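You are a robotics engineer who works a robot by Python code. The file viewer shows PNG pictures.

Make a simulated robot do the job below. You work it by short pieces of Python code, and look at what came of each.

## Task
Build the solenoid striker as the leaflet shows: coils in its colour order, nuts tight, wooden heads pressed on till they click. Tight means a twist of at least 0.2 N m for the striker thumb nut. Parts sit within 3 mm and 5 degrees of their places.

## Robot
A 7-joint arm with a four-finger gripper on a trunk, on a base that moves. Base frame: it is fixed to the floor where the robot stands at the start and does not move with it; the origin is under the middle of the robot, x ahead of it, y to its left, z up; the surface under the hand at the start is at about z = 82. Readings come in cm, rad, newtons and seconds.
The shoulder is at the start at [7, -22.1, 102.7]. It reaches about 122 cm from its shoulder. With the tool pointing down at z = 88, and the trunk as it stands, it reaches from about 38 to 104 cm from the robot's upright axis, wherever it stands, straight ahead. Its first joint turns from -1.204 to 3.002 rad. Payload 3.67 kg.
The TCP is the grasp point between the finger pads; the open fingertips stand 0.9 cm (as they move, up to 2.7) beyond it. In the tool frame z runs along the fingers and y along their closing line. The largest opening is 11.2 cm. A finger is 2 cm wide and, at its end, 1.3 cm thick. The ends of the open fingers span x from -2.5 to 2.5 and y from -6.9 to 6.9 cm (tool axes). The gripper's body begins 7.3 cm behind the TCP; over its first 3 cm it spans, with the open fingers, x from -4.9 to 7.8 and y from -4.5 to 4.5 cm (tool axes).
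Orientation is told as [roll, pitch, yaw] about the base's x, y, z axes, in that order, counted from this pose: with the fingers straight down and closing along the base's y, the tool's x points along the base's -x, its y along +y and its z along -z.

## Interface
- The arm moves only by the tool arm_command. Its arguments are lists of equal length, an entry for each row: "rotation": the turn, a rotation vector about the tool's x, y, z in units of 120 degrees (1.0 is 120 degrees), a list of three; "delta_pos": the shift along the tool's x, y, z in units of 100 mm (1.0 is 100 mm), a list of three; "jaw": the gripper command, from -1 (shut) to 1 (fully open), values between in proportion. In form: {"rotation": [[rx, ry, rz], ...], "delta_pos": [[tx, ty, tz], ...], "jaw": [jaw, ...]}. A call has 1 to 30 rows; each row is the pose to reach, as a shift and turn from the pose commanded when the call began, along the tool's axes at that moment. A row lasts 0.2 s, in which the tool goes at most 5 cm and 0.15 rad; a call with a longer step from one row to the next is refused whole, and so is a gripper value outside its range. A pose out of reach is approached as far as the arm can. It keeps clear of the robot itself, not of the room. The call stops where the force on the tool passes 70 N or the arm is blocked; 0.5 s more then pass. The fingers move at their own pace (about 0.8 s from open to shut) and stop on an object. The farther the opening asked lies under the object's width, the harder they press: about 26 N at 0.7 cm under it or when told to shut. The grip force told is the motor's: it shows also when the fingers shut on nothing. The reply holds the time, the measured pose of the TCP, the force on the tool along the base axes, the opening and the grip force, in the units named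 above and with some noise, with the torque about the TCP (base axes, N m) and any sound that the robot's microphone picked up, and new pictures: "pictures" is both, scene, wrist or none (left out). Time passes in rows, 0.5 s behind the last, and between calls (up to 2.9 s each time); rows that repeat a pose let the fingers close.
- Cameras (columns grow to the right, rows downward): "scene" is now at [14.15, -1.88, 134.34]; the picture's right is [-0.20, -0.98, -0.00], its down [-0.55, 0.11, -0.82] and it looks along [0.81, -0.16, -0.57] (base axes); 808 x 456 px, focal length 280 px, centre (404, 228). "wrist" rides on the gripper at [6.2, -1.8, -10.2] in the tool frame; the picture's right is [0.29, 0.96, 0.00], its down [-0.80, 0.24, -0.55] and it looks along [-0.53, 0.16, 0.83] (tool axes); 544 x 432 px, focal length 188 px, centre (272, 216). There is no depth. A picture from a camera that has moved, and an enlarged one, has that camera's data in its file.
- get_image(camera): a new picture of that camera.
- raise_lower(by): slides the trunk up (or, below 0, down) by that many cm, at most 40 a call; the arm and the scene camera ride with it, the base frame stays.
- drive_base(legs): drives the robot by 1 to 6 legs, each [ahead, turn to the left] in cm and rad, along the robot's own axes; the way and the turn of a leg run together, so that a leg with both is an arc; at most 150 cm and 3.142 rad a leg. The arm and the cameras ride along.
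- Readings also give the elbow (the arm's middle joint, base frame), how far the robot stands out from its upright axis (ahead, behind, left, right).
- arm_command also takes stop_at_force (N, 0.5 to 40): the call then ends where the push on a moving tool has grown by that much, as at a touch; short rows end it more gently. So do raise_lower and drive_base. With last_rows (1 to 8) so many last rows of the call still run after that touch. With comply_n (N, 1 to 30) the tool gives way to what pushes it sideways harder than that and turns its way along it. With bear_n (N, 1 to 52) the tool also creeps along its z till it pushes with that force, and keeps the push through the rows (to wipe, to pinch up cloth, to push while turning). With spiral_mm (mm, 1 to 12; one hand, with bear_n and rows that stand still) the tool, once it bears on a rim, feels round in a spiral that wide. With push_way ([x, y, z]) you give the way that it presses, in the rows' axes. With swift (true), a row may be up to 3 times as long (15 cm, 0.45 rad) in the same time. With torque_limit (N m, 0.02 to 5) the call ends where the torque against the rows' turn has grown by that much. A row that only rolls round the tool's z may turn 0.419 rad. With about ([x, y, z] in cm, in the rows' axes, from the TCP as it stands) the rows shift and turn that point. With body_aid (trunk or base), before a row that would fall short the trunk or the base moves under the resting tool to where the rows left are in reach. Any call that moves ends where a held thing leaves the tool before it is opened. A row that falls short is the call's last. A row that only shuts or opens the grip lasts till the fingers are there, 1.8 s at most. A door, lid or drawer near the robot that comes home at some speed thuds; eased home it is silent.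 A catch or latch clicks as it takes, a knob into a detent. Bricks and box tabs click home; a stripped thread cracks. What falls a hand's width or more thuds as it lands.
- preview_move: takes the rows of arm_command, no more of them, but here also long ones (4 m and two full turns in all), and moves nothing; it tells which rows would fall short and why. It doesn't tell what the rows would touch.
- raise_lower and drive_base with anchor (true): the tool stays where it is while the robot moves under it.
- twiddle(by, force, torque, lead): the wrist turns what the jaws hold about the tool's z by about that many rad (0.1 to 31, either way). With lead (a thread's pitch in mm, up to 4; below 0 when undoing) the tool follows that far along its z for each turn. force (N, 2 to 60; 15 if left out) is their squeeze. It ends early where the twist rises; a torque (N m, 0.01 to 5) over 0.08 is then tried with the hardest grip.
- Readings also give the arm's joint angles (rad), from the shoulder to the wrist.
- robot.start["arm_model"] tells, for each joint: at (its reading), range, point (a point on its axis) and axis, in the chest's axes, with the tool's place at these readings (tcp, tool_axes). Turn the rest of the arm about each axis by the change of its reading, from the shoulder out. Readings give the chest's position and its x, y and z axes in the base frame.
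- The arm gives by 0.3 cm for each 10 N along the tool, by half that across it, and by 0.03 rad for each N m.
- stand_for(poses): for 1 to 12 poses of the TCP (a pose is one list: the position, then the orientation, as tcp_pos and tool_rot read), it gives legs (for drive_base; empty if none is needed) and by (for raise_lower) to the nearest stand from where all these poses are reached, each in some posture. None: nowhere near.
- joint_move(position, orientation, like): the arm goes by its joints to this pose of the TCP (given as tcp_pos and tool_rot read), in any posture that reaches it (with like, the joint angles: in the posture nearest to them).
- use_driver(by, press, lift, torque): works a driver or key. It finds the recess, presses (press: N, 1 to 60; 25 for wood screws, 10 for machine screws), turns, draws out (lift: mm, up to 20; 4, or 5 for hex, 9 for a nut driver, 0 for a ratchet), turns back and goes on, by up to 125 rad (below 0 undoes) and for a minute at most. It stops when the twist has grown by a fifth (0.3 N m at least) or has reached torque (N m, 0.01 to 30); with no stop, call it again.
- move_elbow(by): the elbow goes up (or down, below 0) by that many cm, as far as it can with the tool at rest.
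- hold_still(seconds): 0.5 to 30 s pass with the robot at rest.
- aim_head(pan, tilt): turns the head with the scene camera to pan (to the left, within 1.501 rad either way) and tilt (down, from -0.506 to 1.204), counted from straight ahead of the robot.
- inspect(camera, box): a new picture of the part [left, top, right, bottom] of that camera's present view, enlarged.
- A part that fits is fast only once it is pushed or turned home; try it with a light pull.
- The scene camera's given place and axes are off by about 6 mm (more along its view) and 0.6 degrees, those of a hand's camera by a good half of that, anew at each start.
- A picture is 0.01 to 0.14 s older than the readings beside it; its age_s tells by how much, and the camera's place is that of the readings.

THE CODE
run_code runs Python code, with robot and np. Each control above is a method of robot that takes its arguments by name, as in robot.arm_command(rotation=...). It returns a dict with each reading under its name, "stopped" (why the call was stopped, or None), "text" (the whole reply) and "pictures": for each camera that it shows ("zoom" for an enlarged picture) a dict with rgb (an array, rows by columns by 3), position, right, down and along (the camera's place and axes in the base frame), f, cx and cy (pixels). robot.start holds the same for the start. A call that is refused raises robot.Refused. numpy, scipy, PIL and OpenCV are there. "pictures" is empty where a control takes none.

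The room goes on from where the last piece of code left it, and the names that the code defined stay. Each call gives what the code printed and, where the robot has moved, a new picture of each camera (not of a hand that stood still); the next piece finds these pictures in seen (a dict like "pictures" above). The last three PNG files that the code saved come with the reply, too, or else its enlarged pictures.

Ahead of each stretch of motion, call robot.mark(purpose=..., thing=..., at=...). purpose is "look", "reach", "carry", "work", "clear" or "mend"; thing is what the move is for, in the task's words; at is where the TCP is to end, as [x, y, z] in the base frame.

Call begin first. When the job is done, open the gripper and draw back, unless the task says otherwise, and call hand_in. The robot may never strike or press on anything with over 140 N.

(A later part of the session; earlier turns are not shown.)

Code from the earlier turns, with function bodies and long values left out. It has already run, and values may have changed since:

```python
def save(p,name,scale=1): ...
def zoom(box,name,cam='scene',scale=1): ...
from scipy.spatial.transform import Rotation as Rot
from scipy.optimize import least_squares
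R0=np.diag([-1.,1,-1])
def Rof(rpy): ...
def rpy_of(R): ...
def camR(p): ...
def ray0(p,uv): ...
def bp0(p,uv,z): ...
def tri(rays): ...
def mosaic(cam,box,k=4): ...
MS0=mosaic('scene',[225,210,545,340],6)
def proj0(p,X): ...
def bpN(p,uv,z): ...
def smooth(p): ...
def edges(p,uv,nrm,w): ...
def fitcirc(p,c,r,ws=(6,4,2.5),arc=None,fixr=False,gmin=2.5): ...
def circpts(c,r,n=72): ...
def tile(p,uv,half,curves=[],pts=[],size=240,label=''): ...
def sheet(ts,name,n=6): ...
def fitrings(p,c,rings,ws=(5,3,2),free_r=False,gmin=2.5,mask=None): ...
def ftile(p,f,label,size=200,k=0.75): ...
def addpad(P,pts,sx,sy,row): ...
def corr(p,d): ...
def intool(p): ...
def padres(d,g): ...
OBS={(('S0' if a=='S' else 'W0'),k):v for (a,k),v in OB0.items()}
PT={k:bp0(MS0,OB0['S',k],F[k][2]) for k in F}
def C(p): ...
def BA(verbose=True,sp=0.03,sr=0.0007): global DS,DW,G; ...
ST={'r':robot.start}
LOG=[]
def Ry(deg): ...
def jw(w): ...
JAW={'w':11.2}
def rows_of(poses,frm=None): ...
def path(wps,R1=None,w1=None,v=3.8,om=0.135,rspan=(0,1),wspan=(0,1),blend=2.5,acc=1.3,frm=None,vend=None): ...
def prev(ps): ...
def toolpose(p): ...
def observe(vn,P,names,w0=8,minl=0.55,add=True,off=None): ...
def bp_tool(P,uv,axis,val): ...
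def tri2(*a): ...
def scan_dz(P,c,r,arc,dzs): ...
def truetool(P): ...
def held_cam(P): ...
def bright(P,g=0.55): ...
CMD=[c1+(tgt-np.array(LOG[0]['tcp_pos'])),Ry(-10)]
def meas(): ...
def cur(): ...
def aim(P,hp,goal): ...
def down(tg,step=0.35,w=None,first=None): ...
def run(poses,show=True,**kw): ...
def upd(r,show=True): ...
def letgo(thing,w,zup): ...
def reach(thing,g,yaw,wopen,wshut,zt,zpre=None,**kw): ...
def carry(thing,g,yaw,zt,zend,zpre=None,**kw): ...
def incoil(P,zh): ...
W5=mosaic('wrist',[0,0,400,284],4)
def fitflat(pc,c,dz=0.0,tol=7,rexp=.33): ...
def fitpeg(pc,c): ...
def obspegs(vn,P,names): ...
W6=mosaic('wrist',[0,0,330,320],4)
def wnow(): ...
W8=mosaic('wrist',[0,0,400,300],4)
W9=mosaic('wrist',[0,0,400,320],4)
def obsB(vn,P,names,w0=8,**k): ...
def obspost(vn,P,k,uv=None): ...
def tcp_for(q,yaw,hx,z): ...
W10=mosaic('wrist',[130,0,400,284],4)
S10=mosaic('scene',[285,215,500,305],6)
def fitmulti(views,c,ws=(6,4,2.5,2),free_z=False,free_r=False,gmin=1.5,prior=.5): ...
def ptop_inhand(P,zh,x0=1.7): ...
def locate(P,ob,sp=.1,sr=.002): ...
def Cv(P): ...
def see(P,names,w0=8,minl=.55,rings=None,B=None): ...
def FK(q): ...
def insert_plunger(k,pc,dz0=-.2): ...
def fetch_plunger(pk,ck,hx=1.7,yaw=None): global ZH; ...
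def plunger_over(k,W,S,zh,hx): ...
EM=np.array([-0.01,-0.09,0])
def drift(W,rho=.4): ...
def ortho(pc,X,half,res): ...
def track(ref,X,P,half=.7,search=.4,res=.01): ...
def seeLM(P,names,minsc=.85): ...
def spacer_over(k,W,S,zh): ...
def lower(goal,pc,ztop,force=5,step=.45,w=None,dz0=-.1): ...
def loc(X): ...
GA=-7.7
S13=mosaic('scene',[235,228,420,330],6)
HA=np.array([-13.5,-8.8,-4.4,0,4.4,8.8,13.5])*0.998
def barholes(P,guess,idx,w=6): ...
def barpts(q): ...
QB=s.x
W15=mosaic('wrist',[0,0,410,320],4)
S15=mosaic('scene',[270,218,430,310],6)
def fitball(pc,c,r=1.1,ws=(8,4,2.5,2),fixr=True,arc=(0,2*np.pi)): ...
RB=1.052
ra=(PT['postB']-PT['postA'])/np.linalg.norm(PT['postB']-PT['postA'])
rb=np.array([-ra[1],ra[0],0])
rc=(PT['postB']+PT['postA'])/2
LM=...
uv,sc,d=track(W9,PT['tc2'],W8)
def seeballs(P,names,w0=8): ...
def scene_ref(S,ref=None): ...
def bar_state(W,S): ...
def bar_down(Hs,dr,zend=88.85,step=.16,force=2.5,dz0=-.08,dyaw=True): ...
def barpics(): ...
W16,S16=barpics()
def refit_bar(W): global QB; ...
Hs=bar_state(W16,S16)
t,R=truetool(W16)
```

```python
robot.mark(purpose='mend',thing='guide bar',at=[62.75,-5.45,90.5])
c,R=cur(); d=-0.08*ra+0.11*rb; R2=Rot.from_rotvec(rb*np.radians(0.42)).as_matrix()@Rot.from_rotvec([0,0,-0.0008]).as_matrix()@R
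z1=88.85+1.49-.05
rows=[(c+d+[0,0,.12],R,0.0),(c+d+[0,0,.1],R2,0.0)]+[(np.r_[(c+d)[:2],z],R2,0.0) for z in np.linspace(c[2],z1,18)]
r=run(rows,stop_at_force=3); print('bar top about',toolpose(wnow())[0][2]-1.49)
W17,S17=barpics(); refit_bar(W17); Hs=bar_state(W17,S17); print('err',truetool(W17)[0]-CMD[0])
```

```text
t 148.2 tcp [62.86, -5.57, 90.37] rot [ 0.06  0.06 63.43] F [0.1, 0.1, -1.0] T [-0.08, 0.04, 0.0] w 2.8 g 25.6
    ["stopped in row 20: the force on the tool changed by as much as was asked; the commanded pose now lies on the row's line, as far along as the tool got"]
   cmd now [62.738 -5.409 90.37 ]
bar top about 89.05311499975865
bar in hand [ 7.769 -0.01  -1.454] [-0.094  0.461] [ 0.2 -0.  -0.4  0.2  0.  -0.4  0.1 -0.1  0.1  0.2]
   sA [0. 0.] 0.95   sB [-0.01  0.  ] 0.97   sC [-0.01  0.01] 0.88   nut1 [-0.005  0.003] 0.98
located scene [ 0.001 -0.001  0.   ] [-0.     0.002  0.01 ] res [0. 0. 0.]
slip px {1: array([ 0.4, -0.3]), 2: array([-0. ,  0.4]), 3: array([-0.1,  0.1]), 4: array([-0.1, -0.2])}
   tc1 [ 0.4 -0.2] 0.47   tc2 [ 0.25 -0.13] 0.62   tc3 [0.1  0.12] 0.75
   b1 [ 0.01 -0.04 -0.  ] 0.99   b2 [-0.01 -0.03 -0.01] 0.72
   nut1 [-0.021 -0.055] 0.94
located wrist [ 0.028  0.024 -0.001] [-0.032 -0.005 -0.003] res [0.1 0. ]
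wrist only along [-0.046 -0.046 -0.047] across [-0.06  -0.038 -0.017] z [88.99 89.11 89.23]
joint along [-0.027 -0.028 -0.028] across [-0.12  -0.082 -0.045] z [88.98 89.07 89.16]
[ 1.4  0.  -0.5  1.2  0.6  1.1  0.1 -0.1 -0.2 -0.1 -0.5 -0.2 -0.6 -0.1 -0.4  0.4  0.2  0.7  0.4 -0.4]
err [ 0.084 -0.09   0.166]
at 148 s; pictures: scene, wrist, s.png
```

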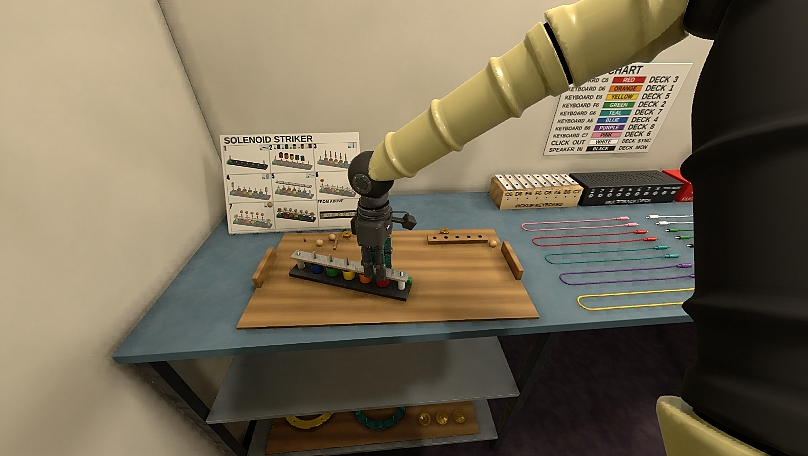

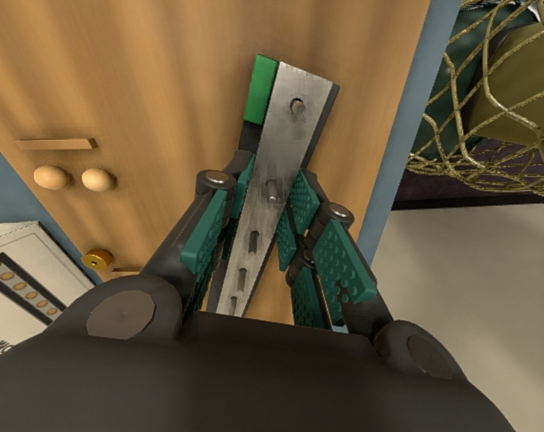

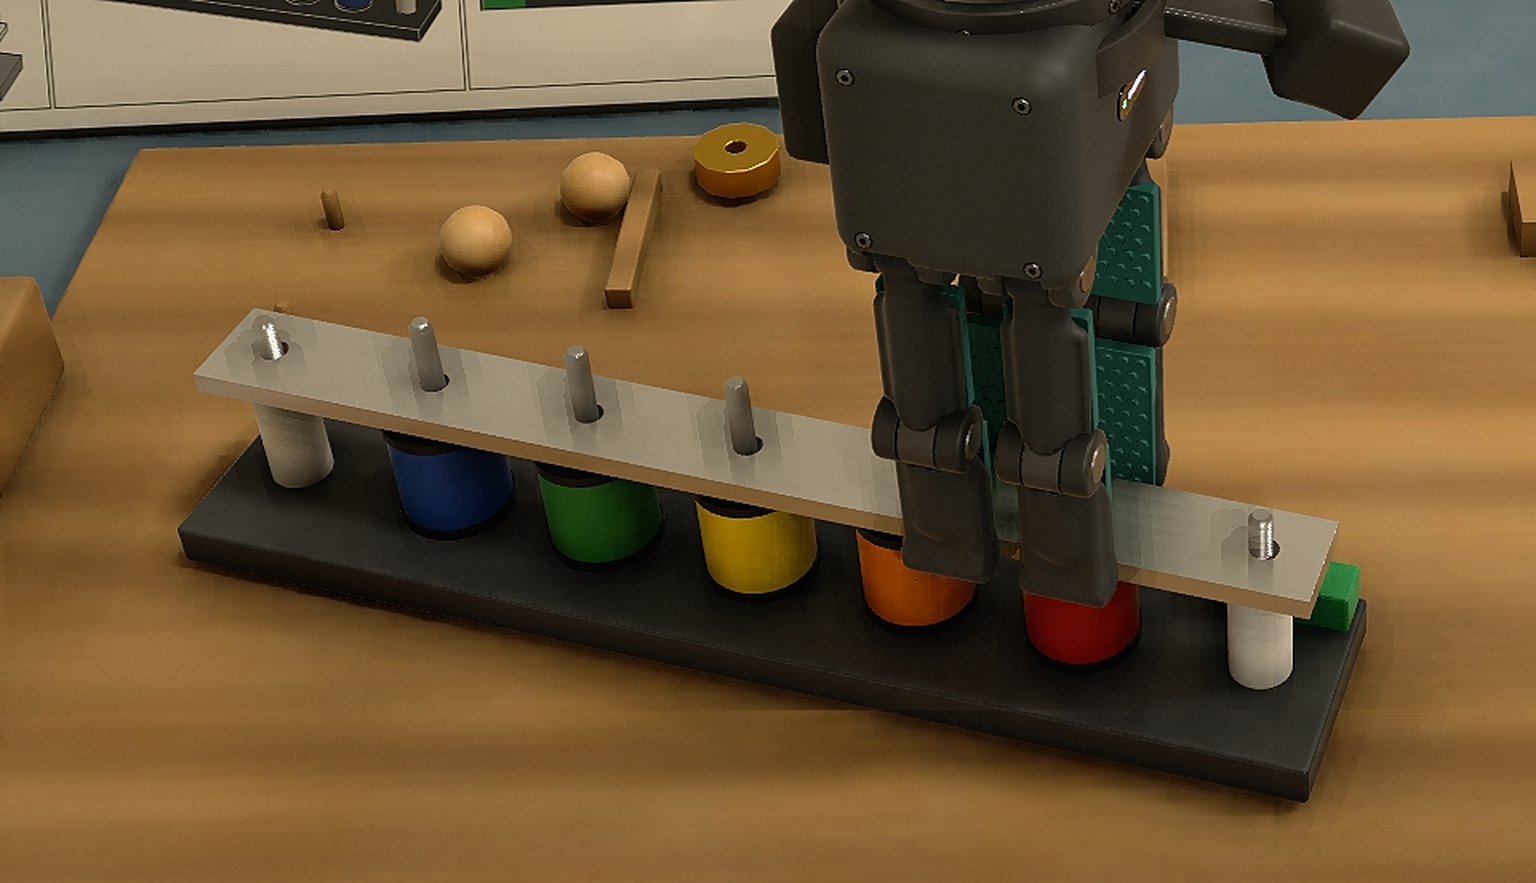

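```python
ta=np.array([np.cos(np.radians(-8.87)),np.sin(np.radians(-8.87)),0]); tb=np.array([-ta[1],ta[0],0])
def rel(X,k): return np.array([(X-PT[k])@ta,(X-PT[k])@tb,X[2]]).round(2)
# divider 1 (by nut1): top corners seen in W5, W6
for a,b in [((612,752),(588,768)),((607,790),(585,811)),((349,770),(308,786)),((358,795),(316,812))]:
    X=bp0(Cv(W5),a,84.28); Y=bp0(Cv(W6),b,84.28); print('div1',rel(X,'nut1'),rel(Y,'nut1'),'b4',rel(X,'b4'),'b3',rel(X,'b3'))
X,e=tri2((W5,(607,790)),(S13,np.array((824,170))/1.4)); print('div1 top',X,e)
for a in [(294,372),(310,421)]: print('div2',rel(bp0(Cv(W8),a,84.28),'b1'),rel(bp0(Cv(W8),a,84.28),'b2'))
X,e=tri2((W10,(641,686)),(S10,(861,150))); print('rack corner',X,e,rel(X,'nut2')); zr=X[2]
for a in [(462,5),(485,350),(498,600)]: print('rack far edge',rel(bp0(Cv(W10),a,zr),'nut2'))
for a in [(215,5),(320,560)]: print('tray far edge',rel(bp0(Cv(W10),a,83.7),'nut2'))
for a in [(1578,176),(1567,137)]: print('rack end',rel(bp0(Cv(MS0),a,zr),'b5'))
print('handle',rel(np.array([69.652,-41.355,87.15]),'b5'),'b2',rel(PT['b2'],'b1'),'b4',rel(PT['b4'],'b3'),'nut1',rel(PT['nut1'],'b4'))
# nut corners
for P,k,cs in [(W10,'nut2',[(368,337),(403,344),(432,370),(446,409),(444,451),(424,481),(391,494),(357,487),(329,461),(315,421),(316,380),(336,350)]),(W5,'nut1',[(200,609),(163,616),(160,639),(178,672),(207,704),(244,729),(283,733),(304,724),(310,696),(296,661),(263,631),(232,613)])]:
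    Q=np.array([bp0(Cv(P),c_,PT[k][2]) for c_ in cs]); Q-=Q.mean(0); an=np.arctan2(Q[:,1],Q[:,0]); print(k,np.hypot(Q[:,0],Q[:,1]).round(2),'corner angle',np.degrees(np.angle(np.exp(12j*an).mean())/12),abs(np.exp(12j*an).mean()))
print(scan_dz(S13,PT['nut1'],1.33,'near',np.arange(-2,0.1,.02)))
print(ST['r']['text'])
```

```text
div1 [-6.44  2.22 84.28] [-6.52  2.18 84.28] b4 [-5.18 -2.04 84.28] b3 [-2.61 -5.22 84.28]
div1 [-5.96  3.19 84.28] [-6.04  3.24 84.28] b4 [-4.71 -1.07 84.28] b3 [-2.13 -4.25 84.28]
div1 [-0.21  2.55 84.28] [-0.23  2.48 84.28] b4 [ 1.04 -1.71 84.28] b3 [ 3.62 -4.89 84.28]
div1 [-0.06  3.2  84.28] [-0.02  3.14 84.28] b4 [ 1.2  -1.06 84.28] b3 [ 3.78 -4.24 84.28]
div1 top [79.59   5.755 84.14 ] [0.003 0.003]
div2 [-0.65 -3.42 84.28] [-4.62 -3.13 84.28]
div2 [-0.49 -2.66 84.28] [-4.46 -2.37 84.28]
rack corner [ 76.409 -21.732  85.361] [0.087 0.087] [-5.26  5.52 85.36]
rack far edge [-2.17 -5.46 85.36]
rack far edge [-2.17 -1.09 85.36]
rack far edge [-2.1   3.42 85.36]
tray far edge [ 2.13 -6.   83.7 ]
tray far edge [ 2.14  2.84 83.7 ]
rack end [ 1.09  1.33 85.36]
rack end [ 4.3   0.96 85.36]
handle [-2.12 -1.8  87.15] b2 [ 3.98 -0.29 84.56] b4 [ 2.58 -3.18 84.56] nut1 [ 1.25 -4.26 85.01]
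nut2 [1.3  1.33 1.35 1.32 1.34 1.35 1.37 1.4  1.37 1.3  1.31 1.29] corner angle -6.768307461578487 0.9569329746907698
nut1 [1.23 1.34 1.3  1.23 1.3  1.44 1.38 1.35 1.28 1.31 1.28 1.3 ] corner angle -6.639239469254235 0.8064429566540399
[(np.float64(-1.28), 8.2), (np.float64(-0.94), 7.8), (np.float64(0.02), 16.3)]
clock: 148.2
tcp_pos: [62.86, -5.57, 90.37]
tool_rot: [0.001, 0.001, 1.107]
ft_force: [0.1, 0.1, -1.0]
torque: [-0.08, 0.04, 0.0]
width: 2.8
gripper_force: 25.6
joint angles: [2.466, 0.361, 0.688, 2.032, -0.867, -0.925, -0.068]
elbow: [40.44, -37.99, 139.59]
joints allow a turn about the tool's z of: [3.142, -3.142]
trunk travel left (down, up): [-47.6, 36.4]
robot x, y, heading: [0.13, -0.18, -0.003]
stands out: [69.3, 28.0, 30.0, 47.4]
chest position: [-0.07, 0.01, 102.85]
chest axes: [[1.0, 0.0, -0.0002], [0.0, 1.0, 0.0002], [0.0002, -0.0002, 1.0]]
head pan, tilt: [-0.199, 0.6]
stopped in row 20: the force on the tool changed by as much as was asked; the commanded pose now lies on the row's line, as far along as the tool got
at 148 s; pictures: none, as the robot has not moved
```

```python
letgo('guide bar',4.2,95); c,R=cur(); g=PT['nut1']
robot.mark(purpose='reach',thing='thumb nut',at=[g[0],g[1],86.1])
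r=run(path([[c[0],c[1],95.8],[g[0],g[1],94.5],[g[0],g[1]+.03,87.6]],Ry(96),3.8,rspan=(.2,.75),wspan=(.25,.7)))
W18=mosaic('wrist',[180,100,400,316],4); S18=mosaic('scene',[275,225,430,305],6); save(W18,'w.png'); save(S18,'s.png',1.6)
locate(W18,see(W18,['nut1'],w0=10)); t,R=truetool(W18); print('nut in tool',R.T@(PT['nut1']-t),'err',t-CMD[0])
```

```text
t 151.7 tcp [84.96, 1.49, 87.72] rot [-0.11  0.11 96.14] F [0.1, 1.2, 0.0] T [0.02, 0.0, -0.02] w 3.87 g 0.1
   nut1 [ 0.08  -0.092] 0.86
located wrist [0.036 0.097 0.01 ] [-0.023  0.011  0.001] res [0.1]
nut in tool [-0.185 -0.076  2.822] err [-0.056 -0.223  0.235]
at 152 s; pictures: scene, wrist, w.png, s.png
```

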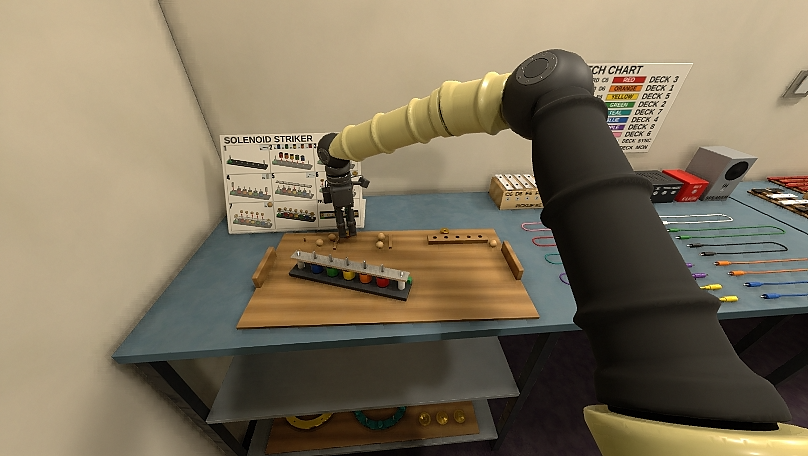

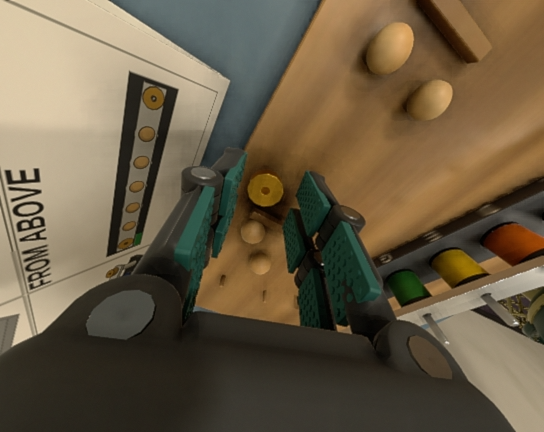

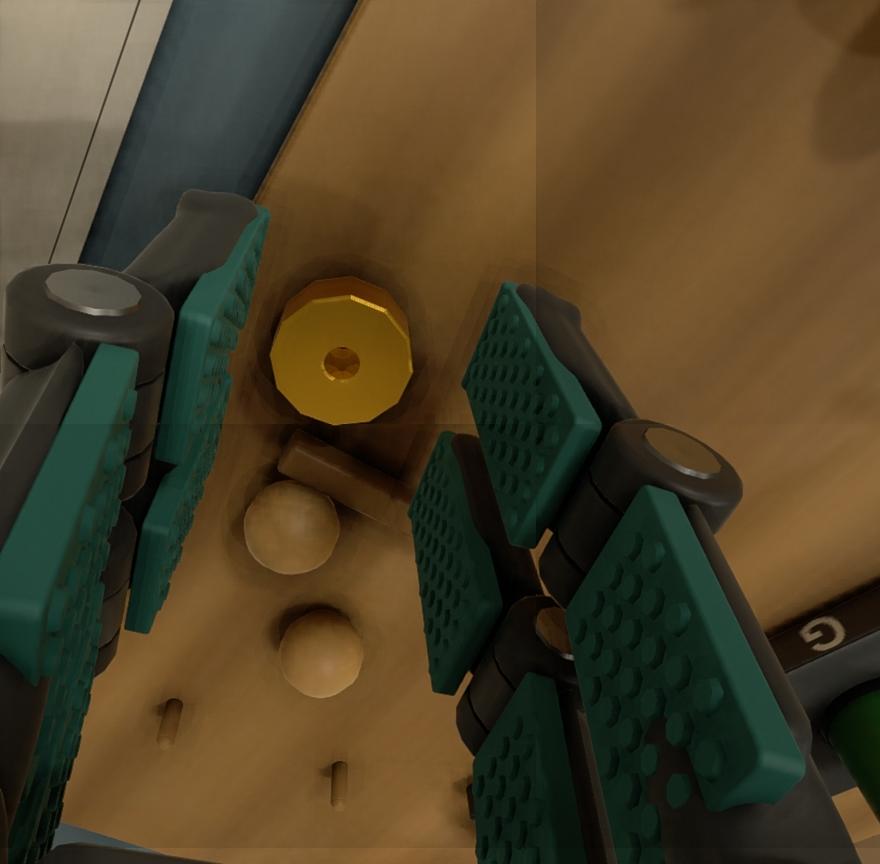

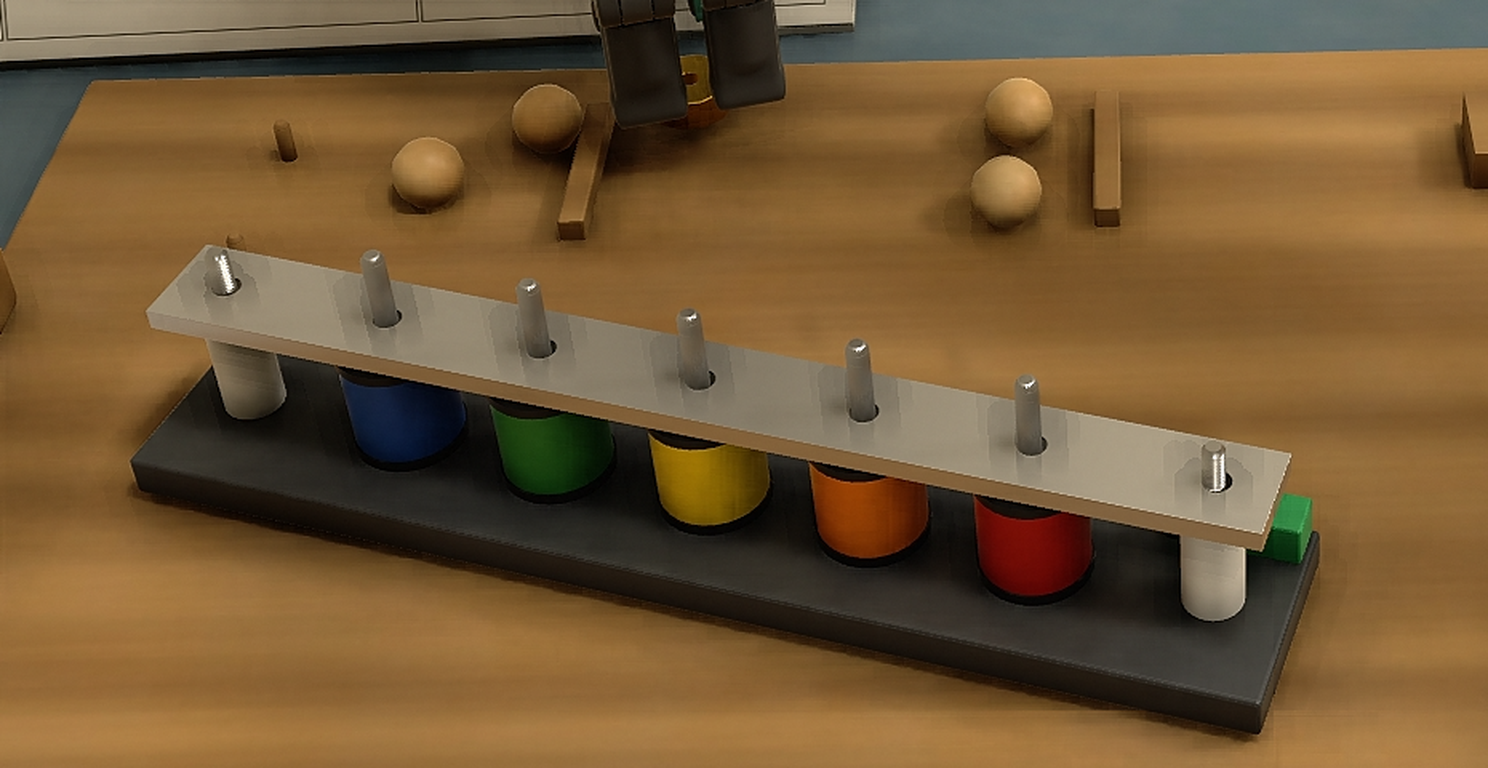

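```python
def settle(W,rho=.3):
    e=truetool(W)[0]-CMD[0]; return EM+rho*(e-EM)
e=settle(W18); tg=np.r_[PT['nut1'][:2],86.05]-e; c,R=cur()
rows=[(np.r_[tg[:2],z],R,3.6) for z in np.linspace(c[2]-.3,tg[2],4)]
r=run(rows,stop_at_force=3); assert not r['stopped']
r=run([(cur()[0],R,0.0)])
W19=mosaic('wrist',[225,150,316,222],6); save(W19,'w.png',1.5)
def innut(W,zh,x0=0.):
    hc=held_cam(W); hc['ws']=1.5; f=fitmulti([(hc,[(1.32,0,(0,.6)),(1.32,0,(np.pi,.6)),(.27,0,'all')])],[-x0,0,zh],ws=(8,4,3,2)); print('nut in hand',f['c'],f['inl']); sheet(f['tiles'],'fit.png',1); return f['c']
t=toolpose(W19)[0]; ZH=PT['nut1'][2]-t[2]; hn=innut(W19,ZH)
```

```text
t 153.0 tcp [85.05, 1.62, 86.17] rot [-0.23  0.11 96.14] F [0.5, -0.2, 0.4] T [0.02, -0.01, 0.0] w 3.55 g 0.0
t 153.5 tcp [85.07, 1.61, 86.14] rot [-0.11  0.11 96.14] F [0.1, 0.6, 0.7] T [0.0, 0.0, -0.02] w 2.48 g 25.6
    ['mean force: [0.14, 0.18, 0.35]']
nut in hand [ 0.04  -0.029 -1.224] [0.61]
at 154 s; pictures: scene, wrist, w.png, fit.png
```

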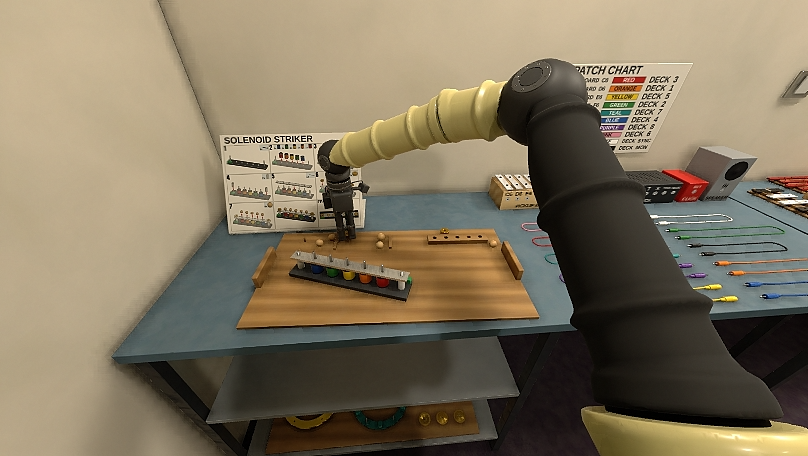

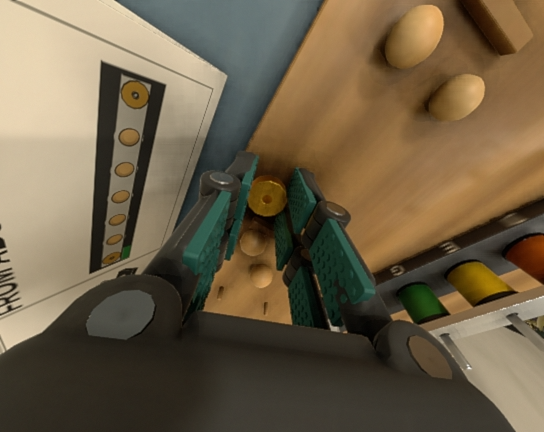

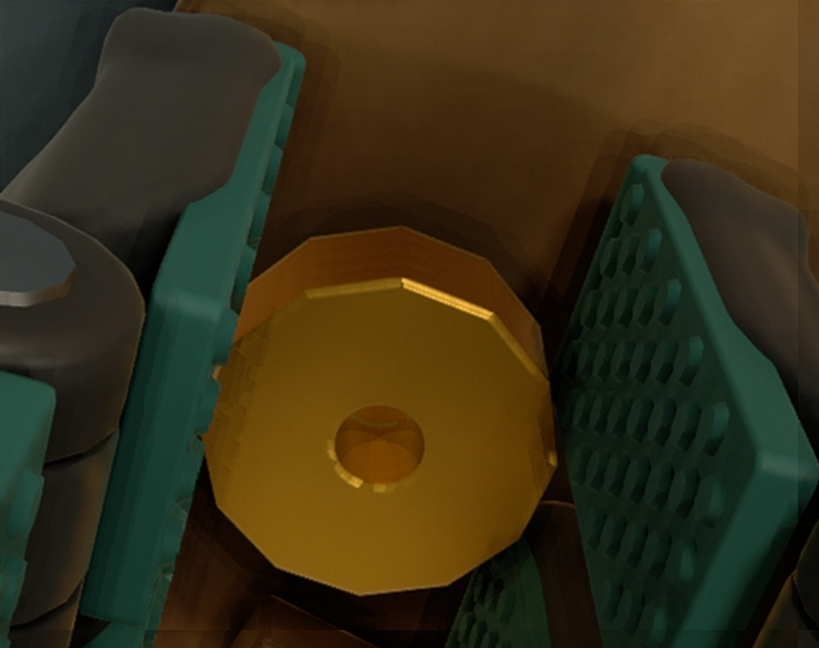

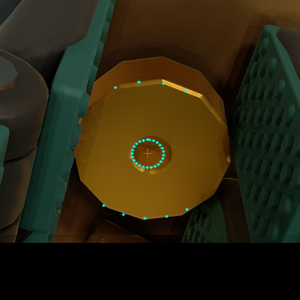

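```python
def innut(W,zh,x0=0.):
    hc=held_cam(W); f=fitrings(hc,[-x0,0,zh],[(.335,0,'all')],ws=(12,6,3,2),gmin=1); f=fitrings(hc,f['c'],[(.335,0,'all')],ws=(3,2),gmin=1,free_r=True); print('nut in hand',f['c'],f['rs'],f['inl']); sheet([ftile(hc,f,'',300,3)],'fit.png',1); return f['c']
hn=innut(W19,ZH)
p=PT['postA']; g=p-Ry(96)@R0.T@np.r_[hn[:2],0]-EM*.7; g[2]=93.4
r=carry('thumb nut',g,96,95.3,92.6,zpre=96)
c,R=cur(); r=run([(c-[0,0,d],R,0.0) for d in np.arange(.2,1.3,.15)],stop_at_force=3)
W20=mosaic('wrist',[180,100,360,316],6); S20=mosaic('scene',[340,232,470,305],6); save(W20,'w.png'); save(S20,'s.png',1.6); print(toolpose(W20)[0],CMD[0]); print(r['text'])
```

```text
nut in hand [ 0.009  0.04  -1.224] [0.337] 1.0
t 156.5 tcp [60.29, -10.59, 93.31] rot [-0.11  0.11 96.14] F [0.4, 0.1, -0.9] T [0.03, 0.02, -0.02] w 2.48 g 26.1
t 158.5 tcp [60.36, -10.43, 92.38] rot [-0.11  0.06 96.14] F [1.2, 1.7, 0.0] T [0.05, 0.03, 0.0] w 2.48 g 25.8
[ 60.223 -10.538  92.29 ] [ 60.225 -10.448  92.15 ]
clock: 158.5
tcp_pos: [60.36, -10.43, 92.38]
tool_rot: [-0.002, 0.001, 1.678]
ft_force: [1.2, 1.7, 0.0]
torque: [0.05, 0.03, 0.0]
width: 2.48
gripper_force: 25.8
joint angles: [2.456, 0.548, 0.761, 2.114, -0.998, -1.051, -0.579]
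elbow: [37.97, -46.95, 136.46]
joints allow a turn about the tool's z of: [4.189, -2.618]
trunk travel left (down, up): [-47.6, 36.4]
robot x, y, heading: [0.13, -0.18, -0.003]
stands out: [66.4, 28.0, 30.0, 56.6]
chest position: [-0.08, -0.0, 102.87]
chest axes: [[1.0, 0.0001, -0.0001], [-0.0001, 1.0, 0.0003], [0.0001, -0.0003, 1.0]]
head pan, tilt: [-0.199, 0.6]
at 159 s; pictures: scene, wrist, fit.png, w.png, s.png
```

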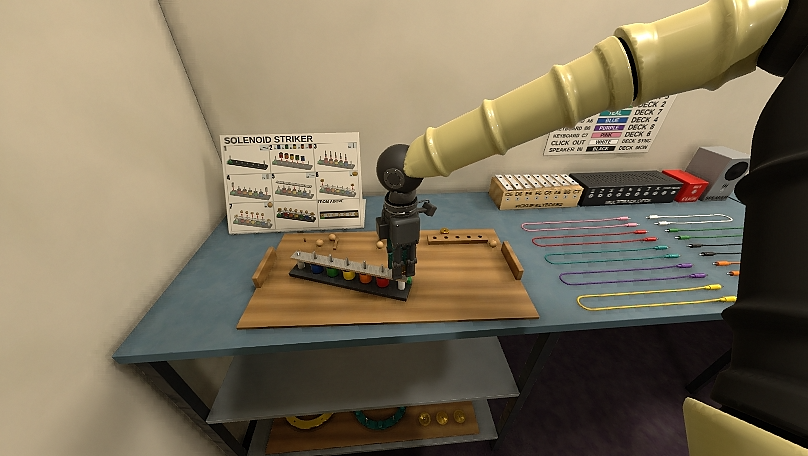

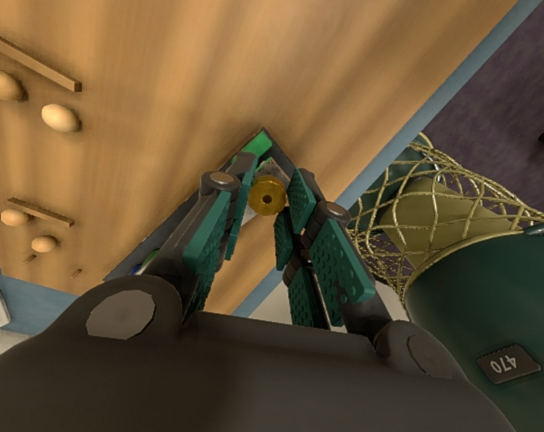

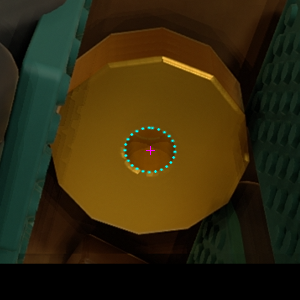

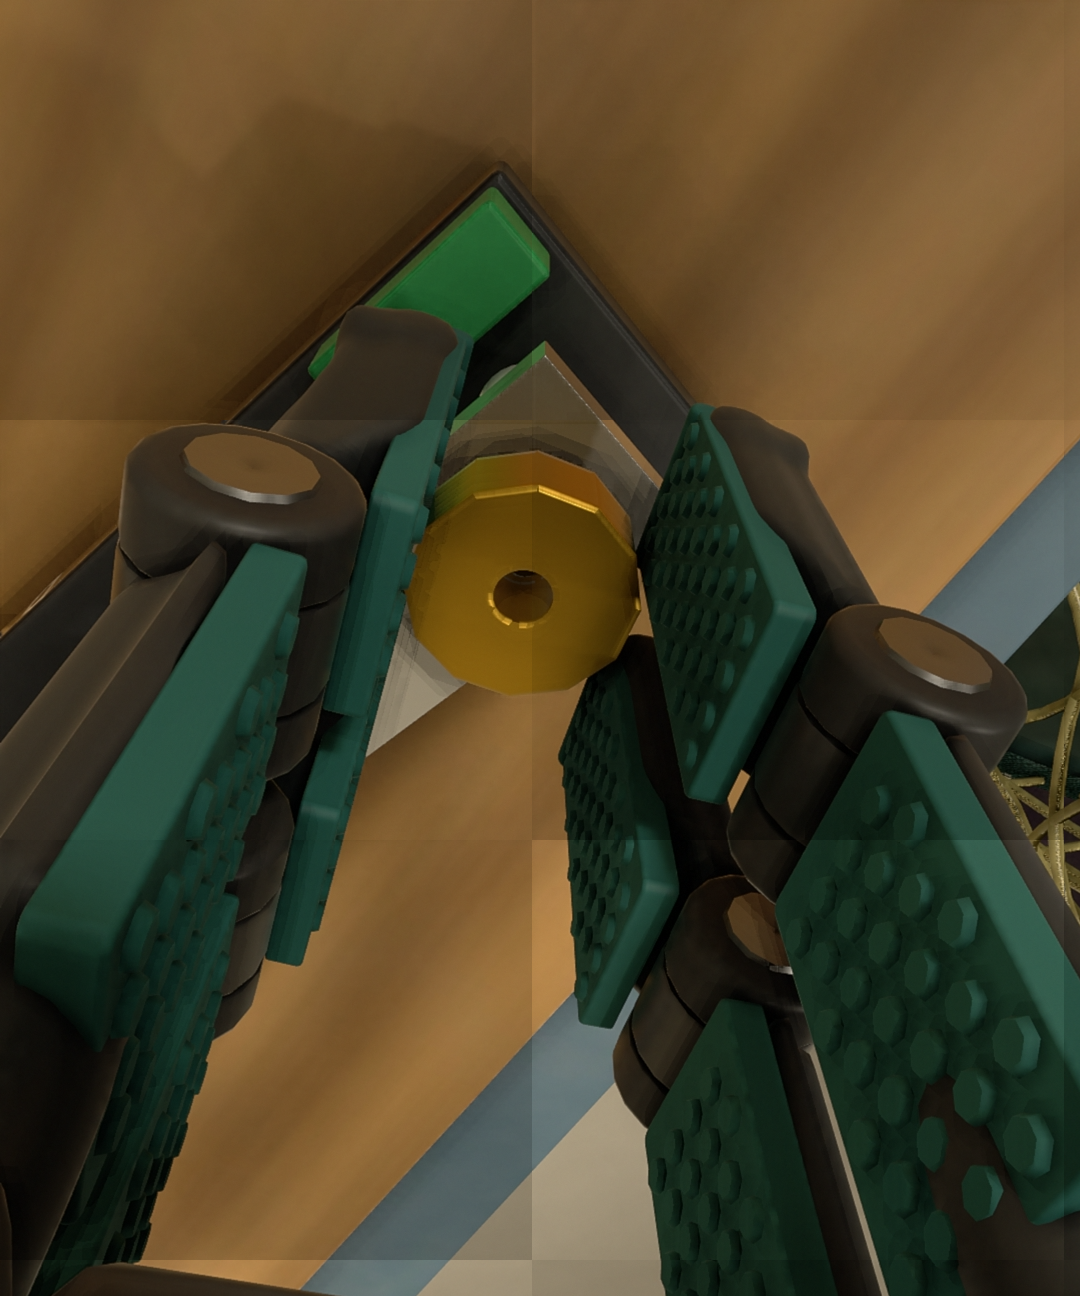

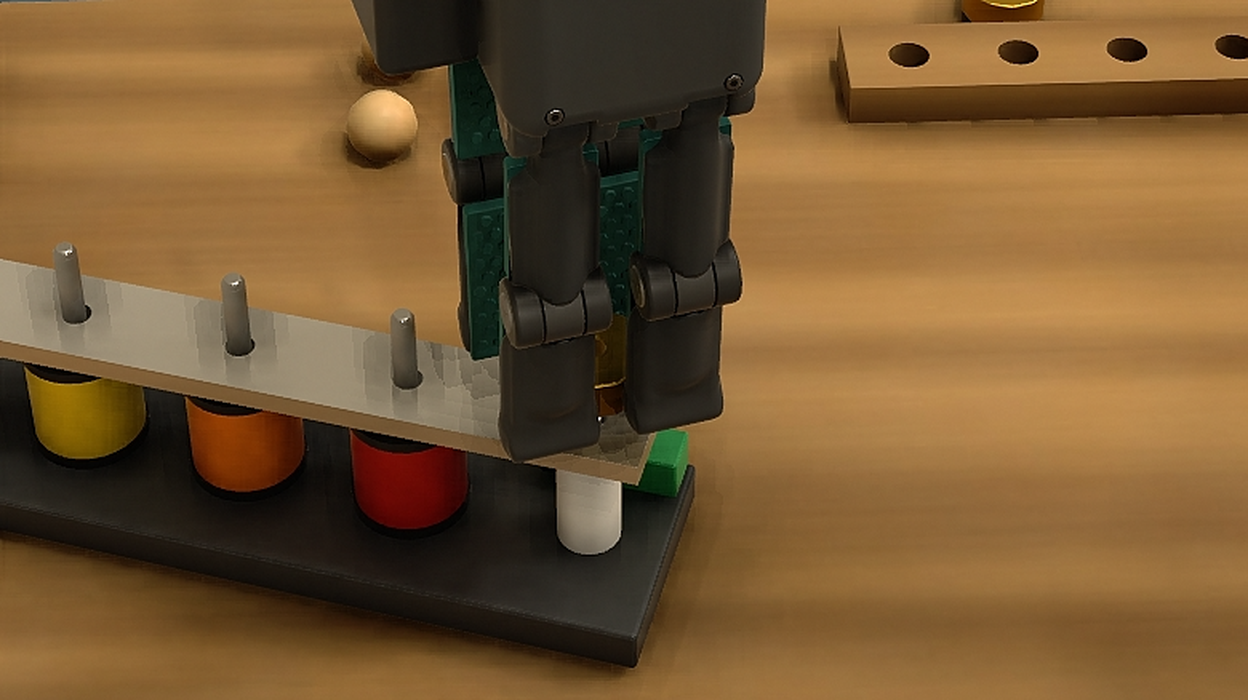

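```python
robot.mark(purpose='work',thing='thumb nut',at=[60.2,-10.5,91.5])
def turnrows(total,step=.35,dxy=(0,0,0),w=0.0,lead=0.):
    c,R=cur(); n=int(np.ceil(abs(total)/step)); a=np.arange(1,n+1)/n*total
    return [(c+np.array(dxy)-[0,0,lead*x/2/np.pi],R@Rot.from_rotvec([0,0,x]).as_matrix(),w) for x in a]
def runturn(rows,total,**kw):
    # rotation vectors given unwrapped about the tool's z
    c0=cur(); d=rows_of(rows); n=len(rows); d['rotation']=[[0,0,total*(i+1)/n/np.radians(120)] for i in range(n)]
    kw.setdefault('pictures','none'); r=robot.arm_command(**d,**kw); upd(r); CMD[:]=meas(); JAW['w']=rows[-1][2]; return r
r=runturn(turnrows(3.4,dxy=(.03,.04,0)),3.4,bear_n=4,torque_limit=0.15)
print(r['text']); print(toolpose(wnow())[0])
zoom([370,250,430,300],'s.png'); W21=mosaic('wrist',[225,150,316,222],6); save(W21,'w.png',1.3); innut(W21,ZH)
```

```text
t 161.7 tcp [60.25, -10.55, 91.76] rot [ -0.23   0.11 -99.24] F [-2.6, -3.5, 1.7] T [0.01, 0.06, -0.02] w 2.34 g 25.6
clock: 161.7
tcp_pos: [60.25, -10.55, 91.76]
tool_rot: [-0.004, 0.002, -1.732]
ft_force: [-2.6, -3.5, 1.7]
torque: [0.01, 0.06, -0.02]
width: 2.34
gripper_force: 25.6
joint angles: [2.787, -0.147, 0.157, 2.114, 0.134, -0.658, 1.824]
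elbow: [27.99, -13.78, 149.71]
joints allow a turn about the tool's z of: [0.524, -5.934]
trunk travel left (down, up): [-47.6, 36.4]
robot x, y, heading: [0.13, -0.18, -0.003]
stands out: [66.2, 28.0, 30.0, 30.0]
chest position: [-0.1, -0.02, 102.86]
chest axes: [[1.0, 0.0001, 0.0001], [-0.0001, 1.0, 0.0006], [-0.0001, -0.0006, 1.0]]
head pan, tilt: [-0.199, 0.6]
[ 60.338 -10.479  91.914]
nut in hand [ 0.108  0.023 -1.224] [0.341] 1.0
at 162 s; pictures: scene, wrist, s.png, w.png, fit.png
```

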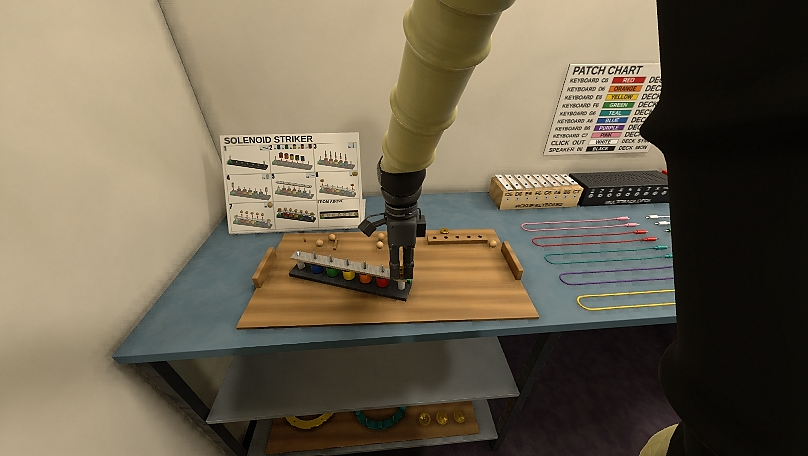

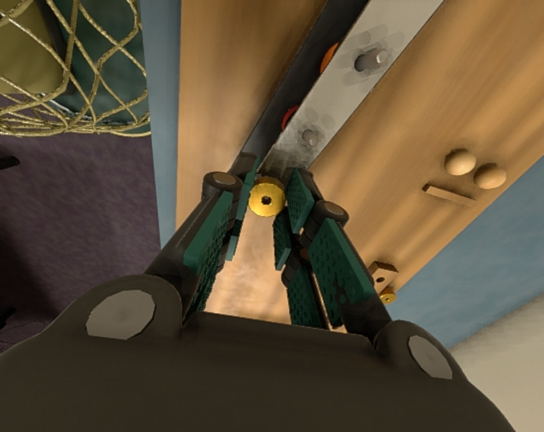

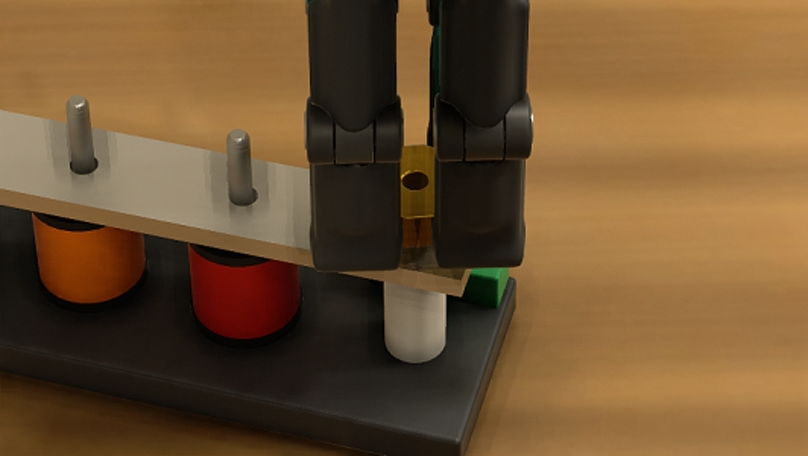

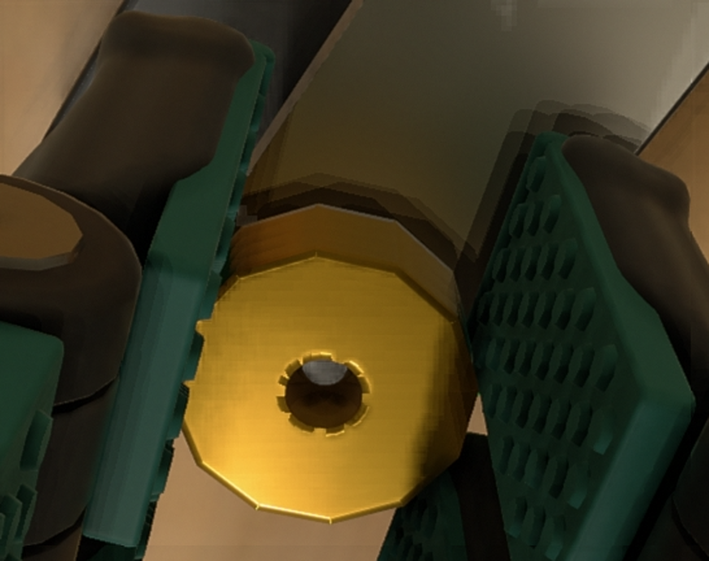

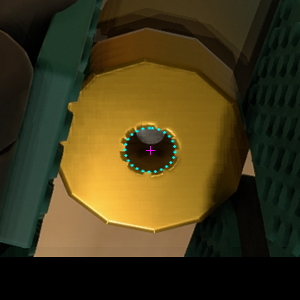

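```python
c,R=cur(); r=run([(c+[-.05,-.08,0],R,0.0)])
r=robot.twiddle(by=31,torque=0.3,lead=1.0); upd(r); CMD[:]=meas(); JAW['w']=r['width']; print(r['text']); print({k:v for k,v in r.items() if k not in LOG[0] and k!='pictures'})
zoom([370,250,430,300],'s.png'); W22=mosaic('wrist',[215,130,335,230],6); save(W22,'w.png',1.3)
```

```text
t 162.0 tcp [60.25, -10.55, 91.76] rot [ -0.23   0.11 -99.29] F [-0.9, 1.8, 2.7] T [0.01, 0.07, 0.01] w 2.34 g 25.7
t 237.3 tcp [60.3, -10.52, 91.33] rot [ 0.06  0.29 93.16] F [-0.5, 0.5, -0.2] T [-0.01, 0.0, -0.01] w 3.61 g 0.1
    ['mean force: [0.01, 0.11, 0.27]', 'fingers rolled: 18.623', 'strokes: 7']
clock: 237.3
tcp_pos: [60.3, -10.52, 91.33]
tool_rot: [0.001, 0.005, 1.626]
ft_force: [-0.5, 0.5, -0.2]
mean force: [0.01, 0.11, 0.27]
torque: [-0.01, 0.0, -0.01]
width: 3.61
gripper_force: 0.1
joint angles: [2.379, 0.595, 0.84, 2.115, -1.073, -1.114, -0.473]
elbow: [39.56, -49.23, 133.33]
trunk travel left (down, up): [-47.7, 36.3]
robot x, y, heading: [0.13, -0.19, -0.003]
stands out: [66.3, 28.0, 30.0, 58.5]
chest position: [-0.07, -0.0, 102.87]
chest axes: [[1.0, 0.0, -0.0002], [0.0, 1.0, 0.0004], [0.0002, -0.0004, 1.0]]
head pan, tilt: [-0.199, 0.6]
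fingers rolled: 18.623
strokes: 7
{'mean force': [0.01, 0.11, 0.27], 'fingers rolled': 18.623, 'strokes': 7}
at 237 s; pictures: scene, wrist, s.png, w.png
```

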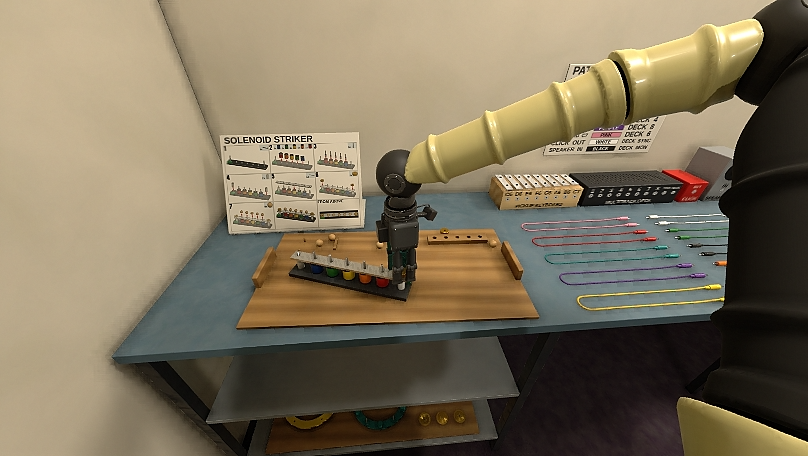

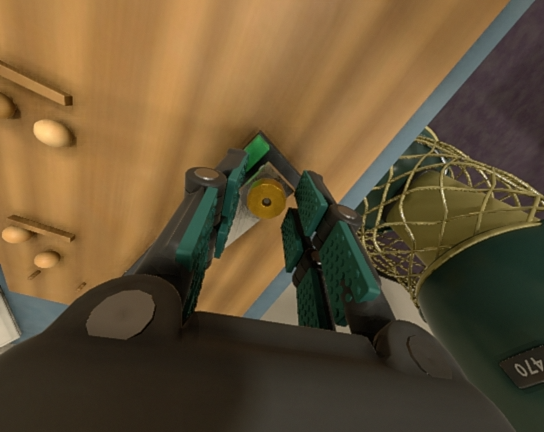

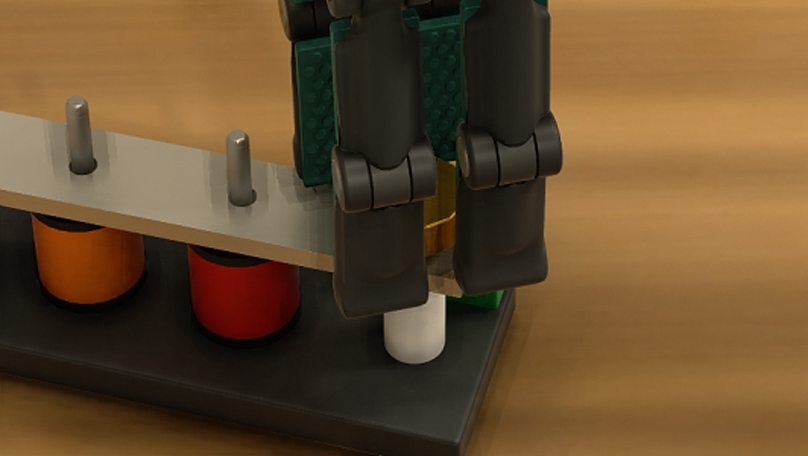

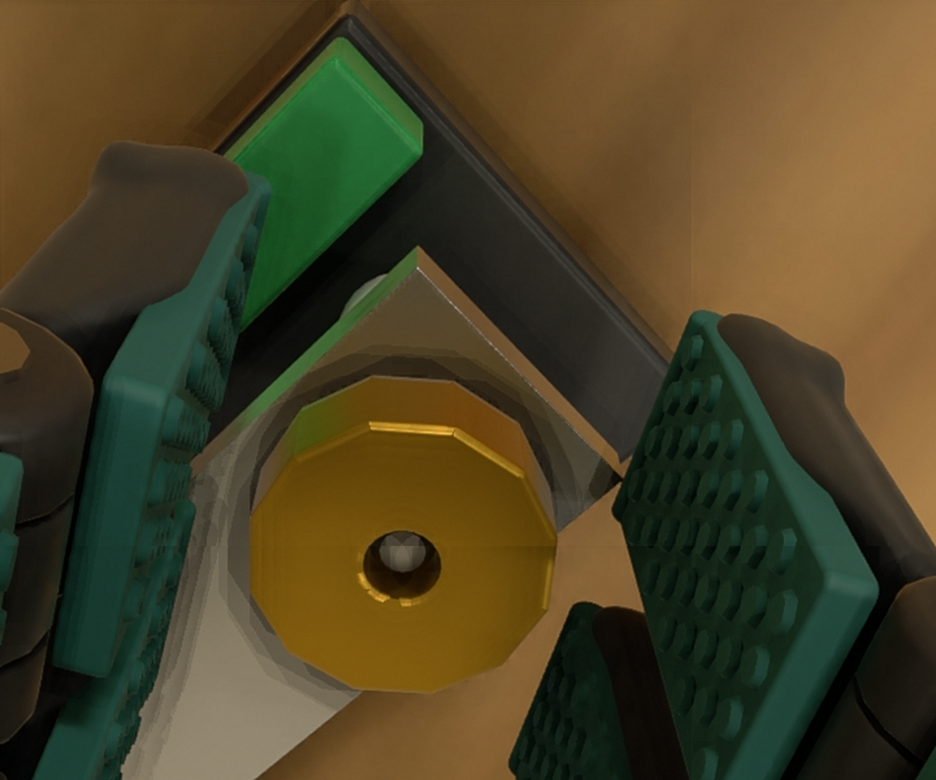

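```python
print(repr(r['stopped']))
S22=mosaic('scene',[275,225,430,305],6); scene_ref(S22)
locate(S18,see(S18,['c1'],minl=2)|{k:track(S13,PT[k],S18,half=.9,search=.3)[0] for k in ['sA','sB']}|seeballs(S18,['b1','b2','b3'],4))
S22.pop('dv'); locate(S22,seeballs(S22,['b1','b2','b3','b4'],4))
for k in ['sA','sB']: print(k,track(S18,PT[k],S22,half=.9,search=.3)[1:])
pc=Cv(W22); t,R=truetool(W22); print(t)
# bar corner and nut hole
for nm,P,uv in [('W22',W22,np.array((420,266))/1.3)]: print('bar corner',[(round((X-rc)@ra,2),round((X-rc)@rb,2)) for X in [bp0(pc,uv,89.05),bp0(pc,np.array((621,479))/1.3,89.05)]])
f=fitrings(pc,bp0(pc,np.array((402,566))/1.3,90.35),[(.335,0,'all')],ws=(5,3,2),gmin=1,free_r=True); print('hole at z=90.35',f['c'],f['rs'])
print('post tip at z=90.25',bp0(pc,np.array((401,551))/1.3,90.25),PT['postA'])
tip=bp0(pc,np.array((401,551))/1.3,90.25); o,d=ray0(pc,f['uv']); s_=((tip-o)[:2]@d[:2])/(d[:2]@d[:2]); print('nut top',o+s_*d)
```

```text
None
   sA [0.   0.01] 0.95   sB [-0.01 -0.01] 0.97   sC [-0.01  0.02] 0.87   nut1 [-0.001  0.054] 0.27
located scene [ 0.013 -0.006 -0.028] [ 0.003 -0.006  0.001] res [0.1 0.1]
   c1 [-0.239 -0.197] 0.39
   b1 [ 0.   -0.03  0.01] 0.86   b2 [-0.01 -0.03 -0.  ] 0.9   b3 [ 0.01 -0.02  0.01] 0.97
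located scene [-0.013 -0.029  0.019] [-0.022 -0.011 -0.002] res [0.1 0.2 0.2 0.1 0.3]
   b1 [-0.01  0.01 -0.01] 0.78   b2 [-0.01  0.08 -0.02] 0.24   b3 [ 0. -0.  0.] 0.99   b4 [0.01 0.01 0.01] 0.94
located scene [-0.    -0.008  0.   ] [ 0.003 -0.    -0.048] res [0.2 0.1 0.2]
sA (0.9757550358772278, array([ 0.01, -0.01]))
sB (0.9911870360374451, array([-0.02, -0.01]))
[ 60.206 -10.642  91.442]
bar corner [(np.float64(-15.09), np.float64(-1.47)), (np.float64(-15.06), np.float64(1.29))]
hole at z=90.35 [ 60.148 -10.481  90.35 ] [0.338]
post tip at z=90.25 [ 60.19  -10.561  90.25 ] [ 60.177 -10.506  90.238]
nut top [ 60.175 -10.566  90.51 ]
at 237 s; pictures: 514_zoom.png, 515_zoom.png, 516_zoom.png
```

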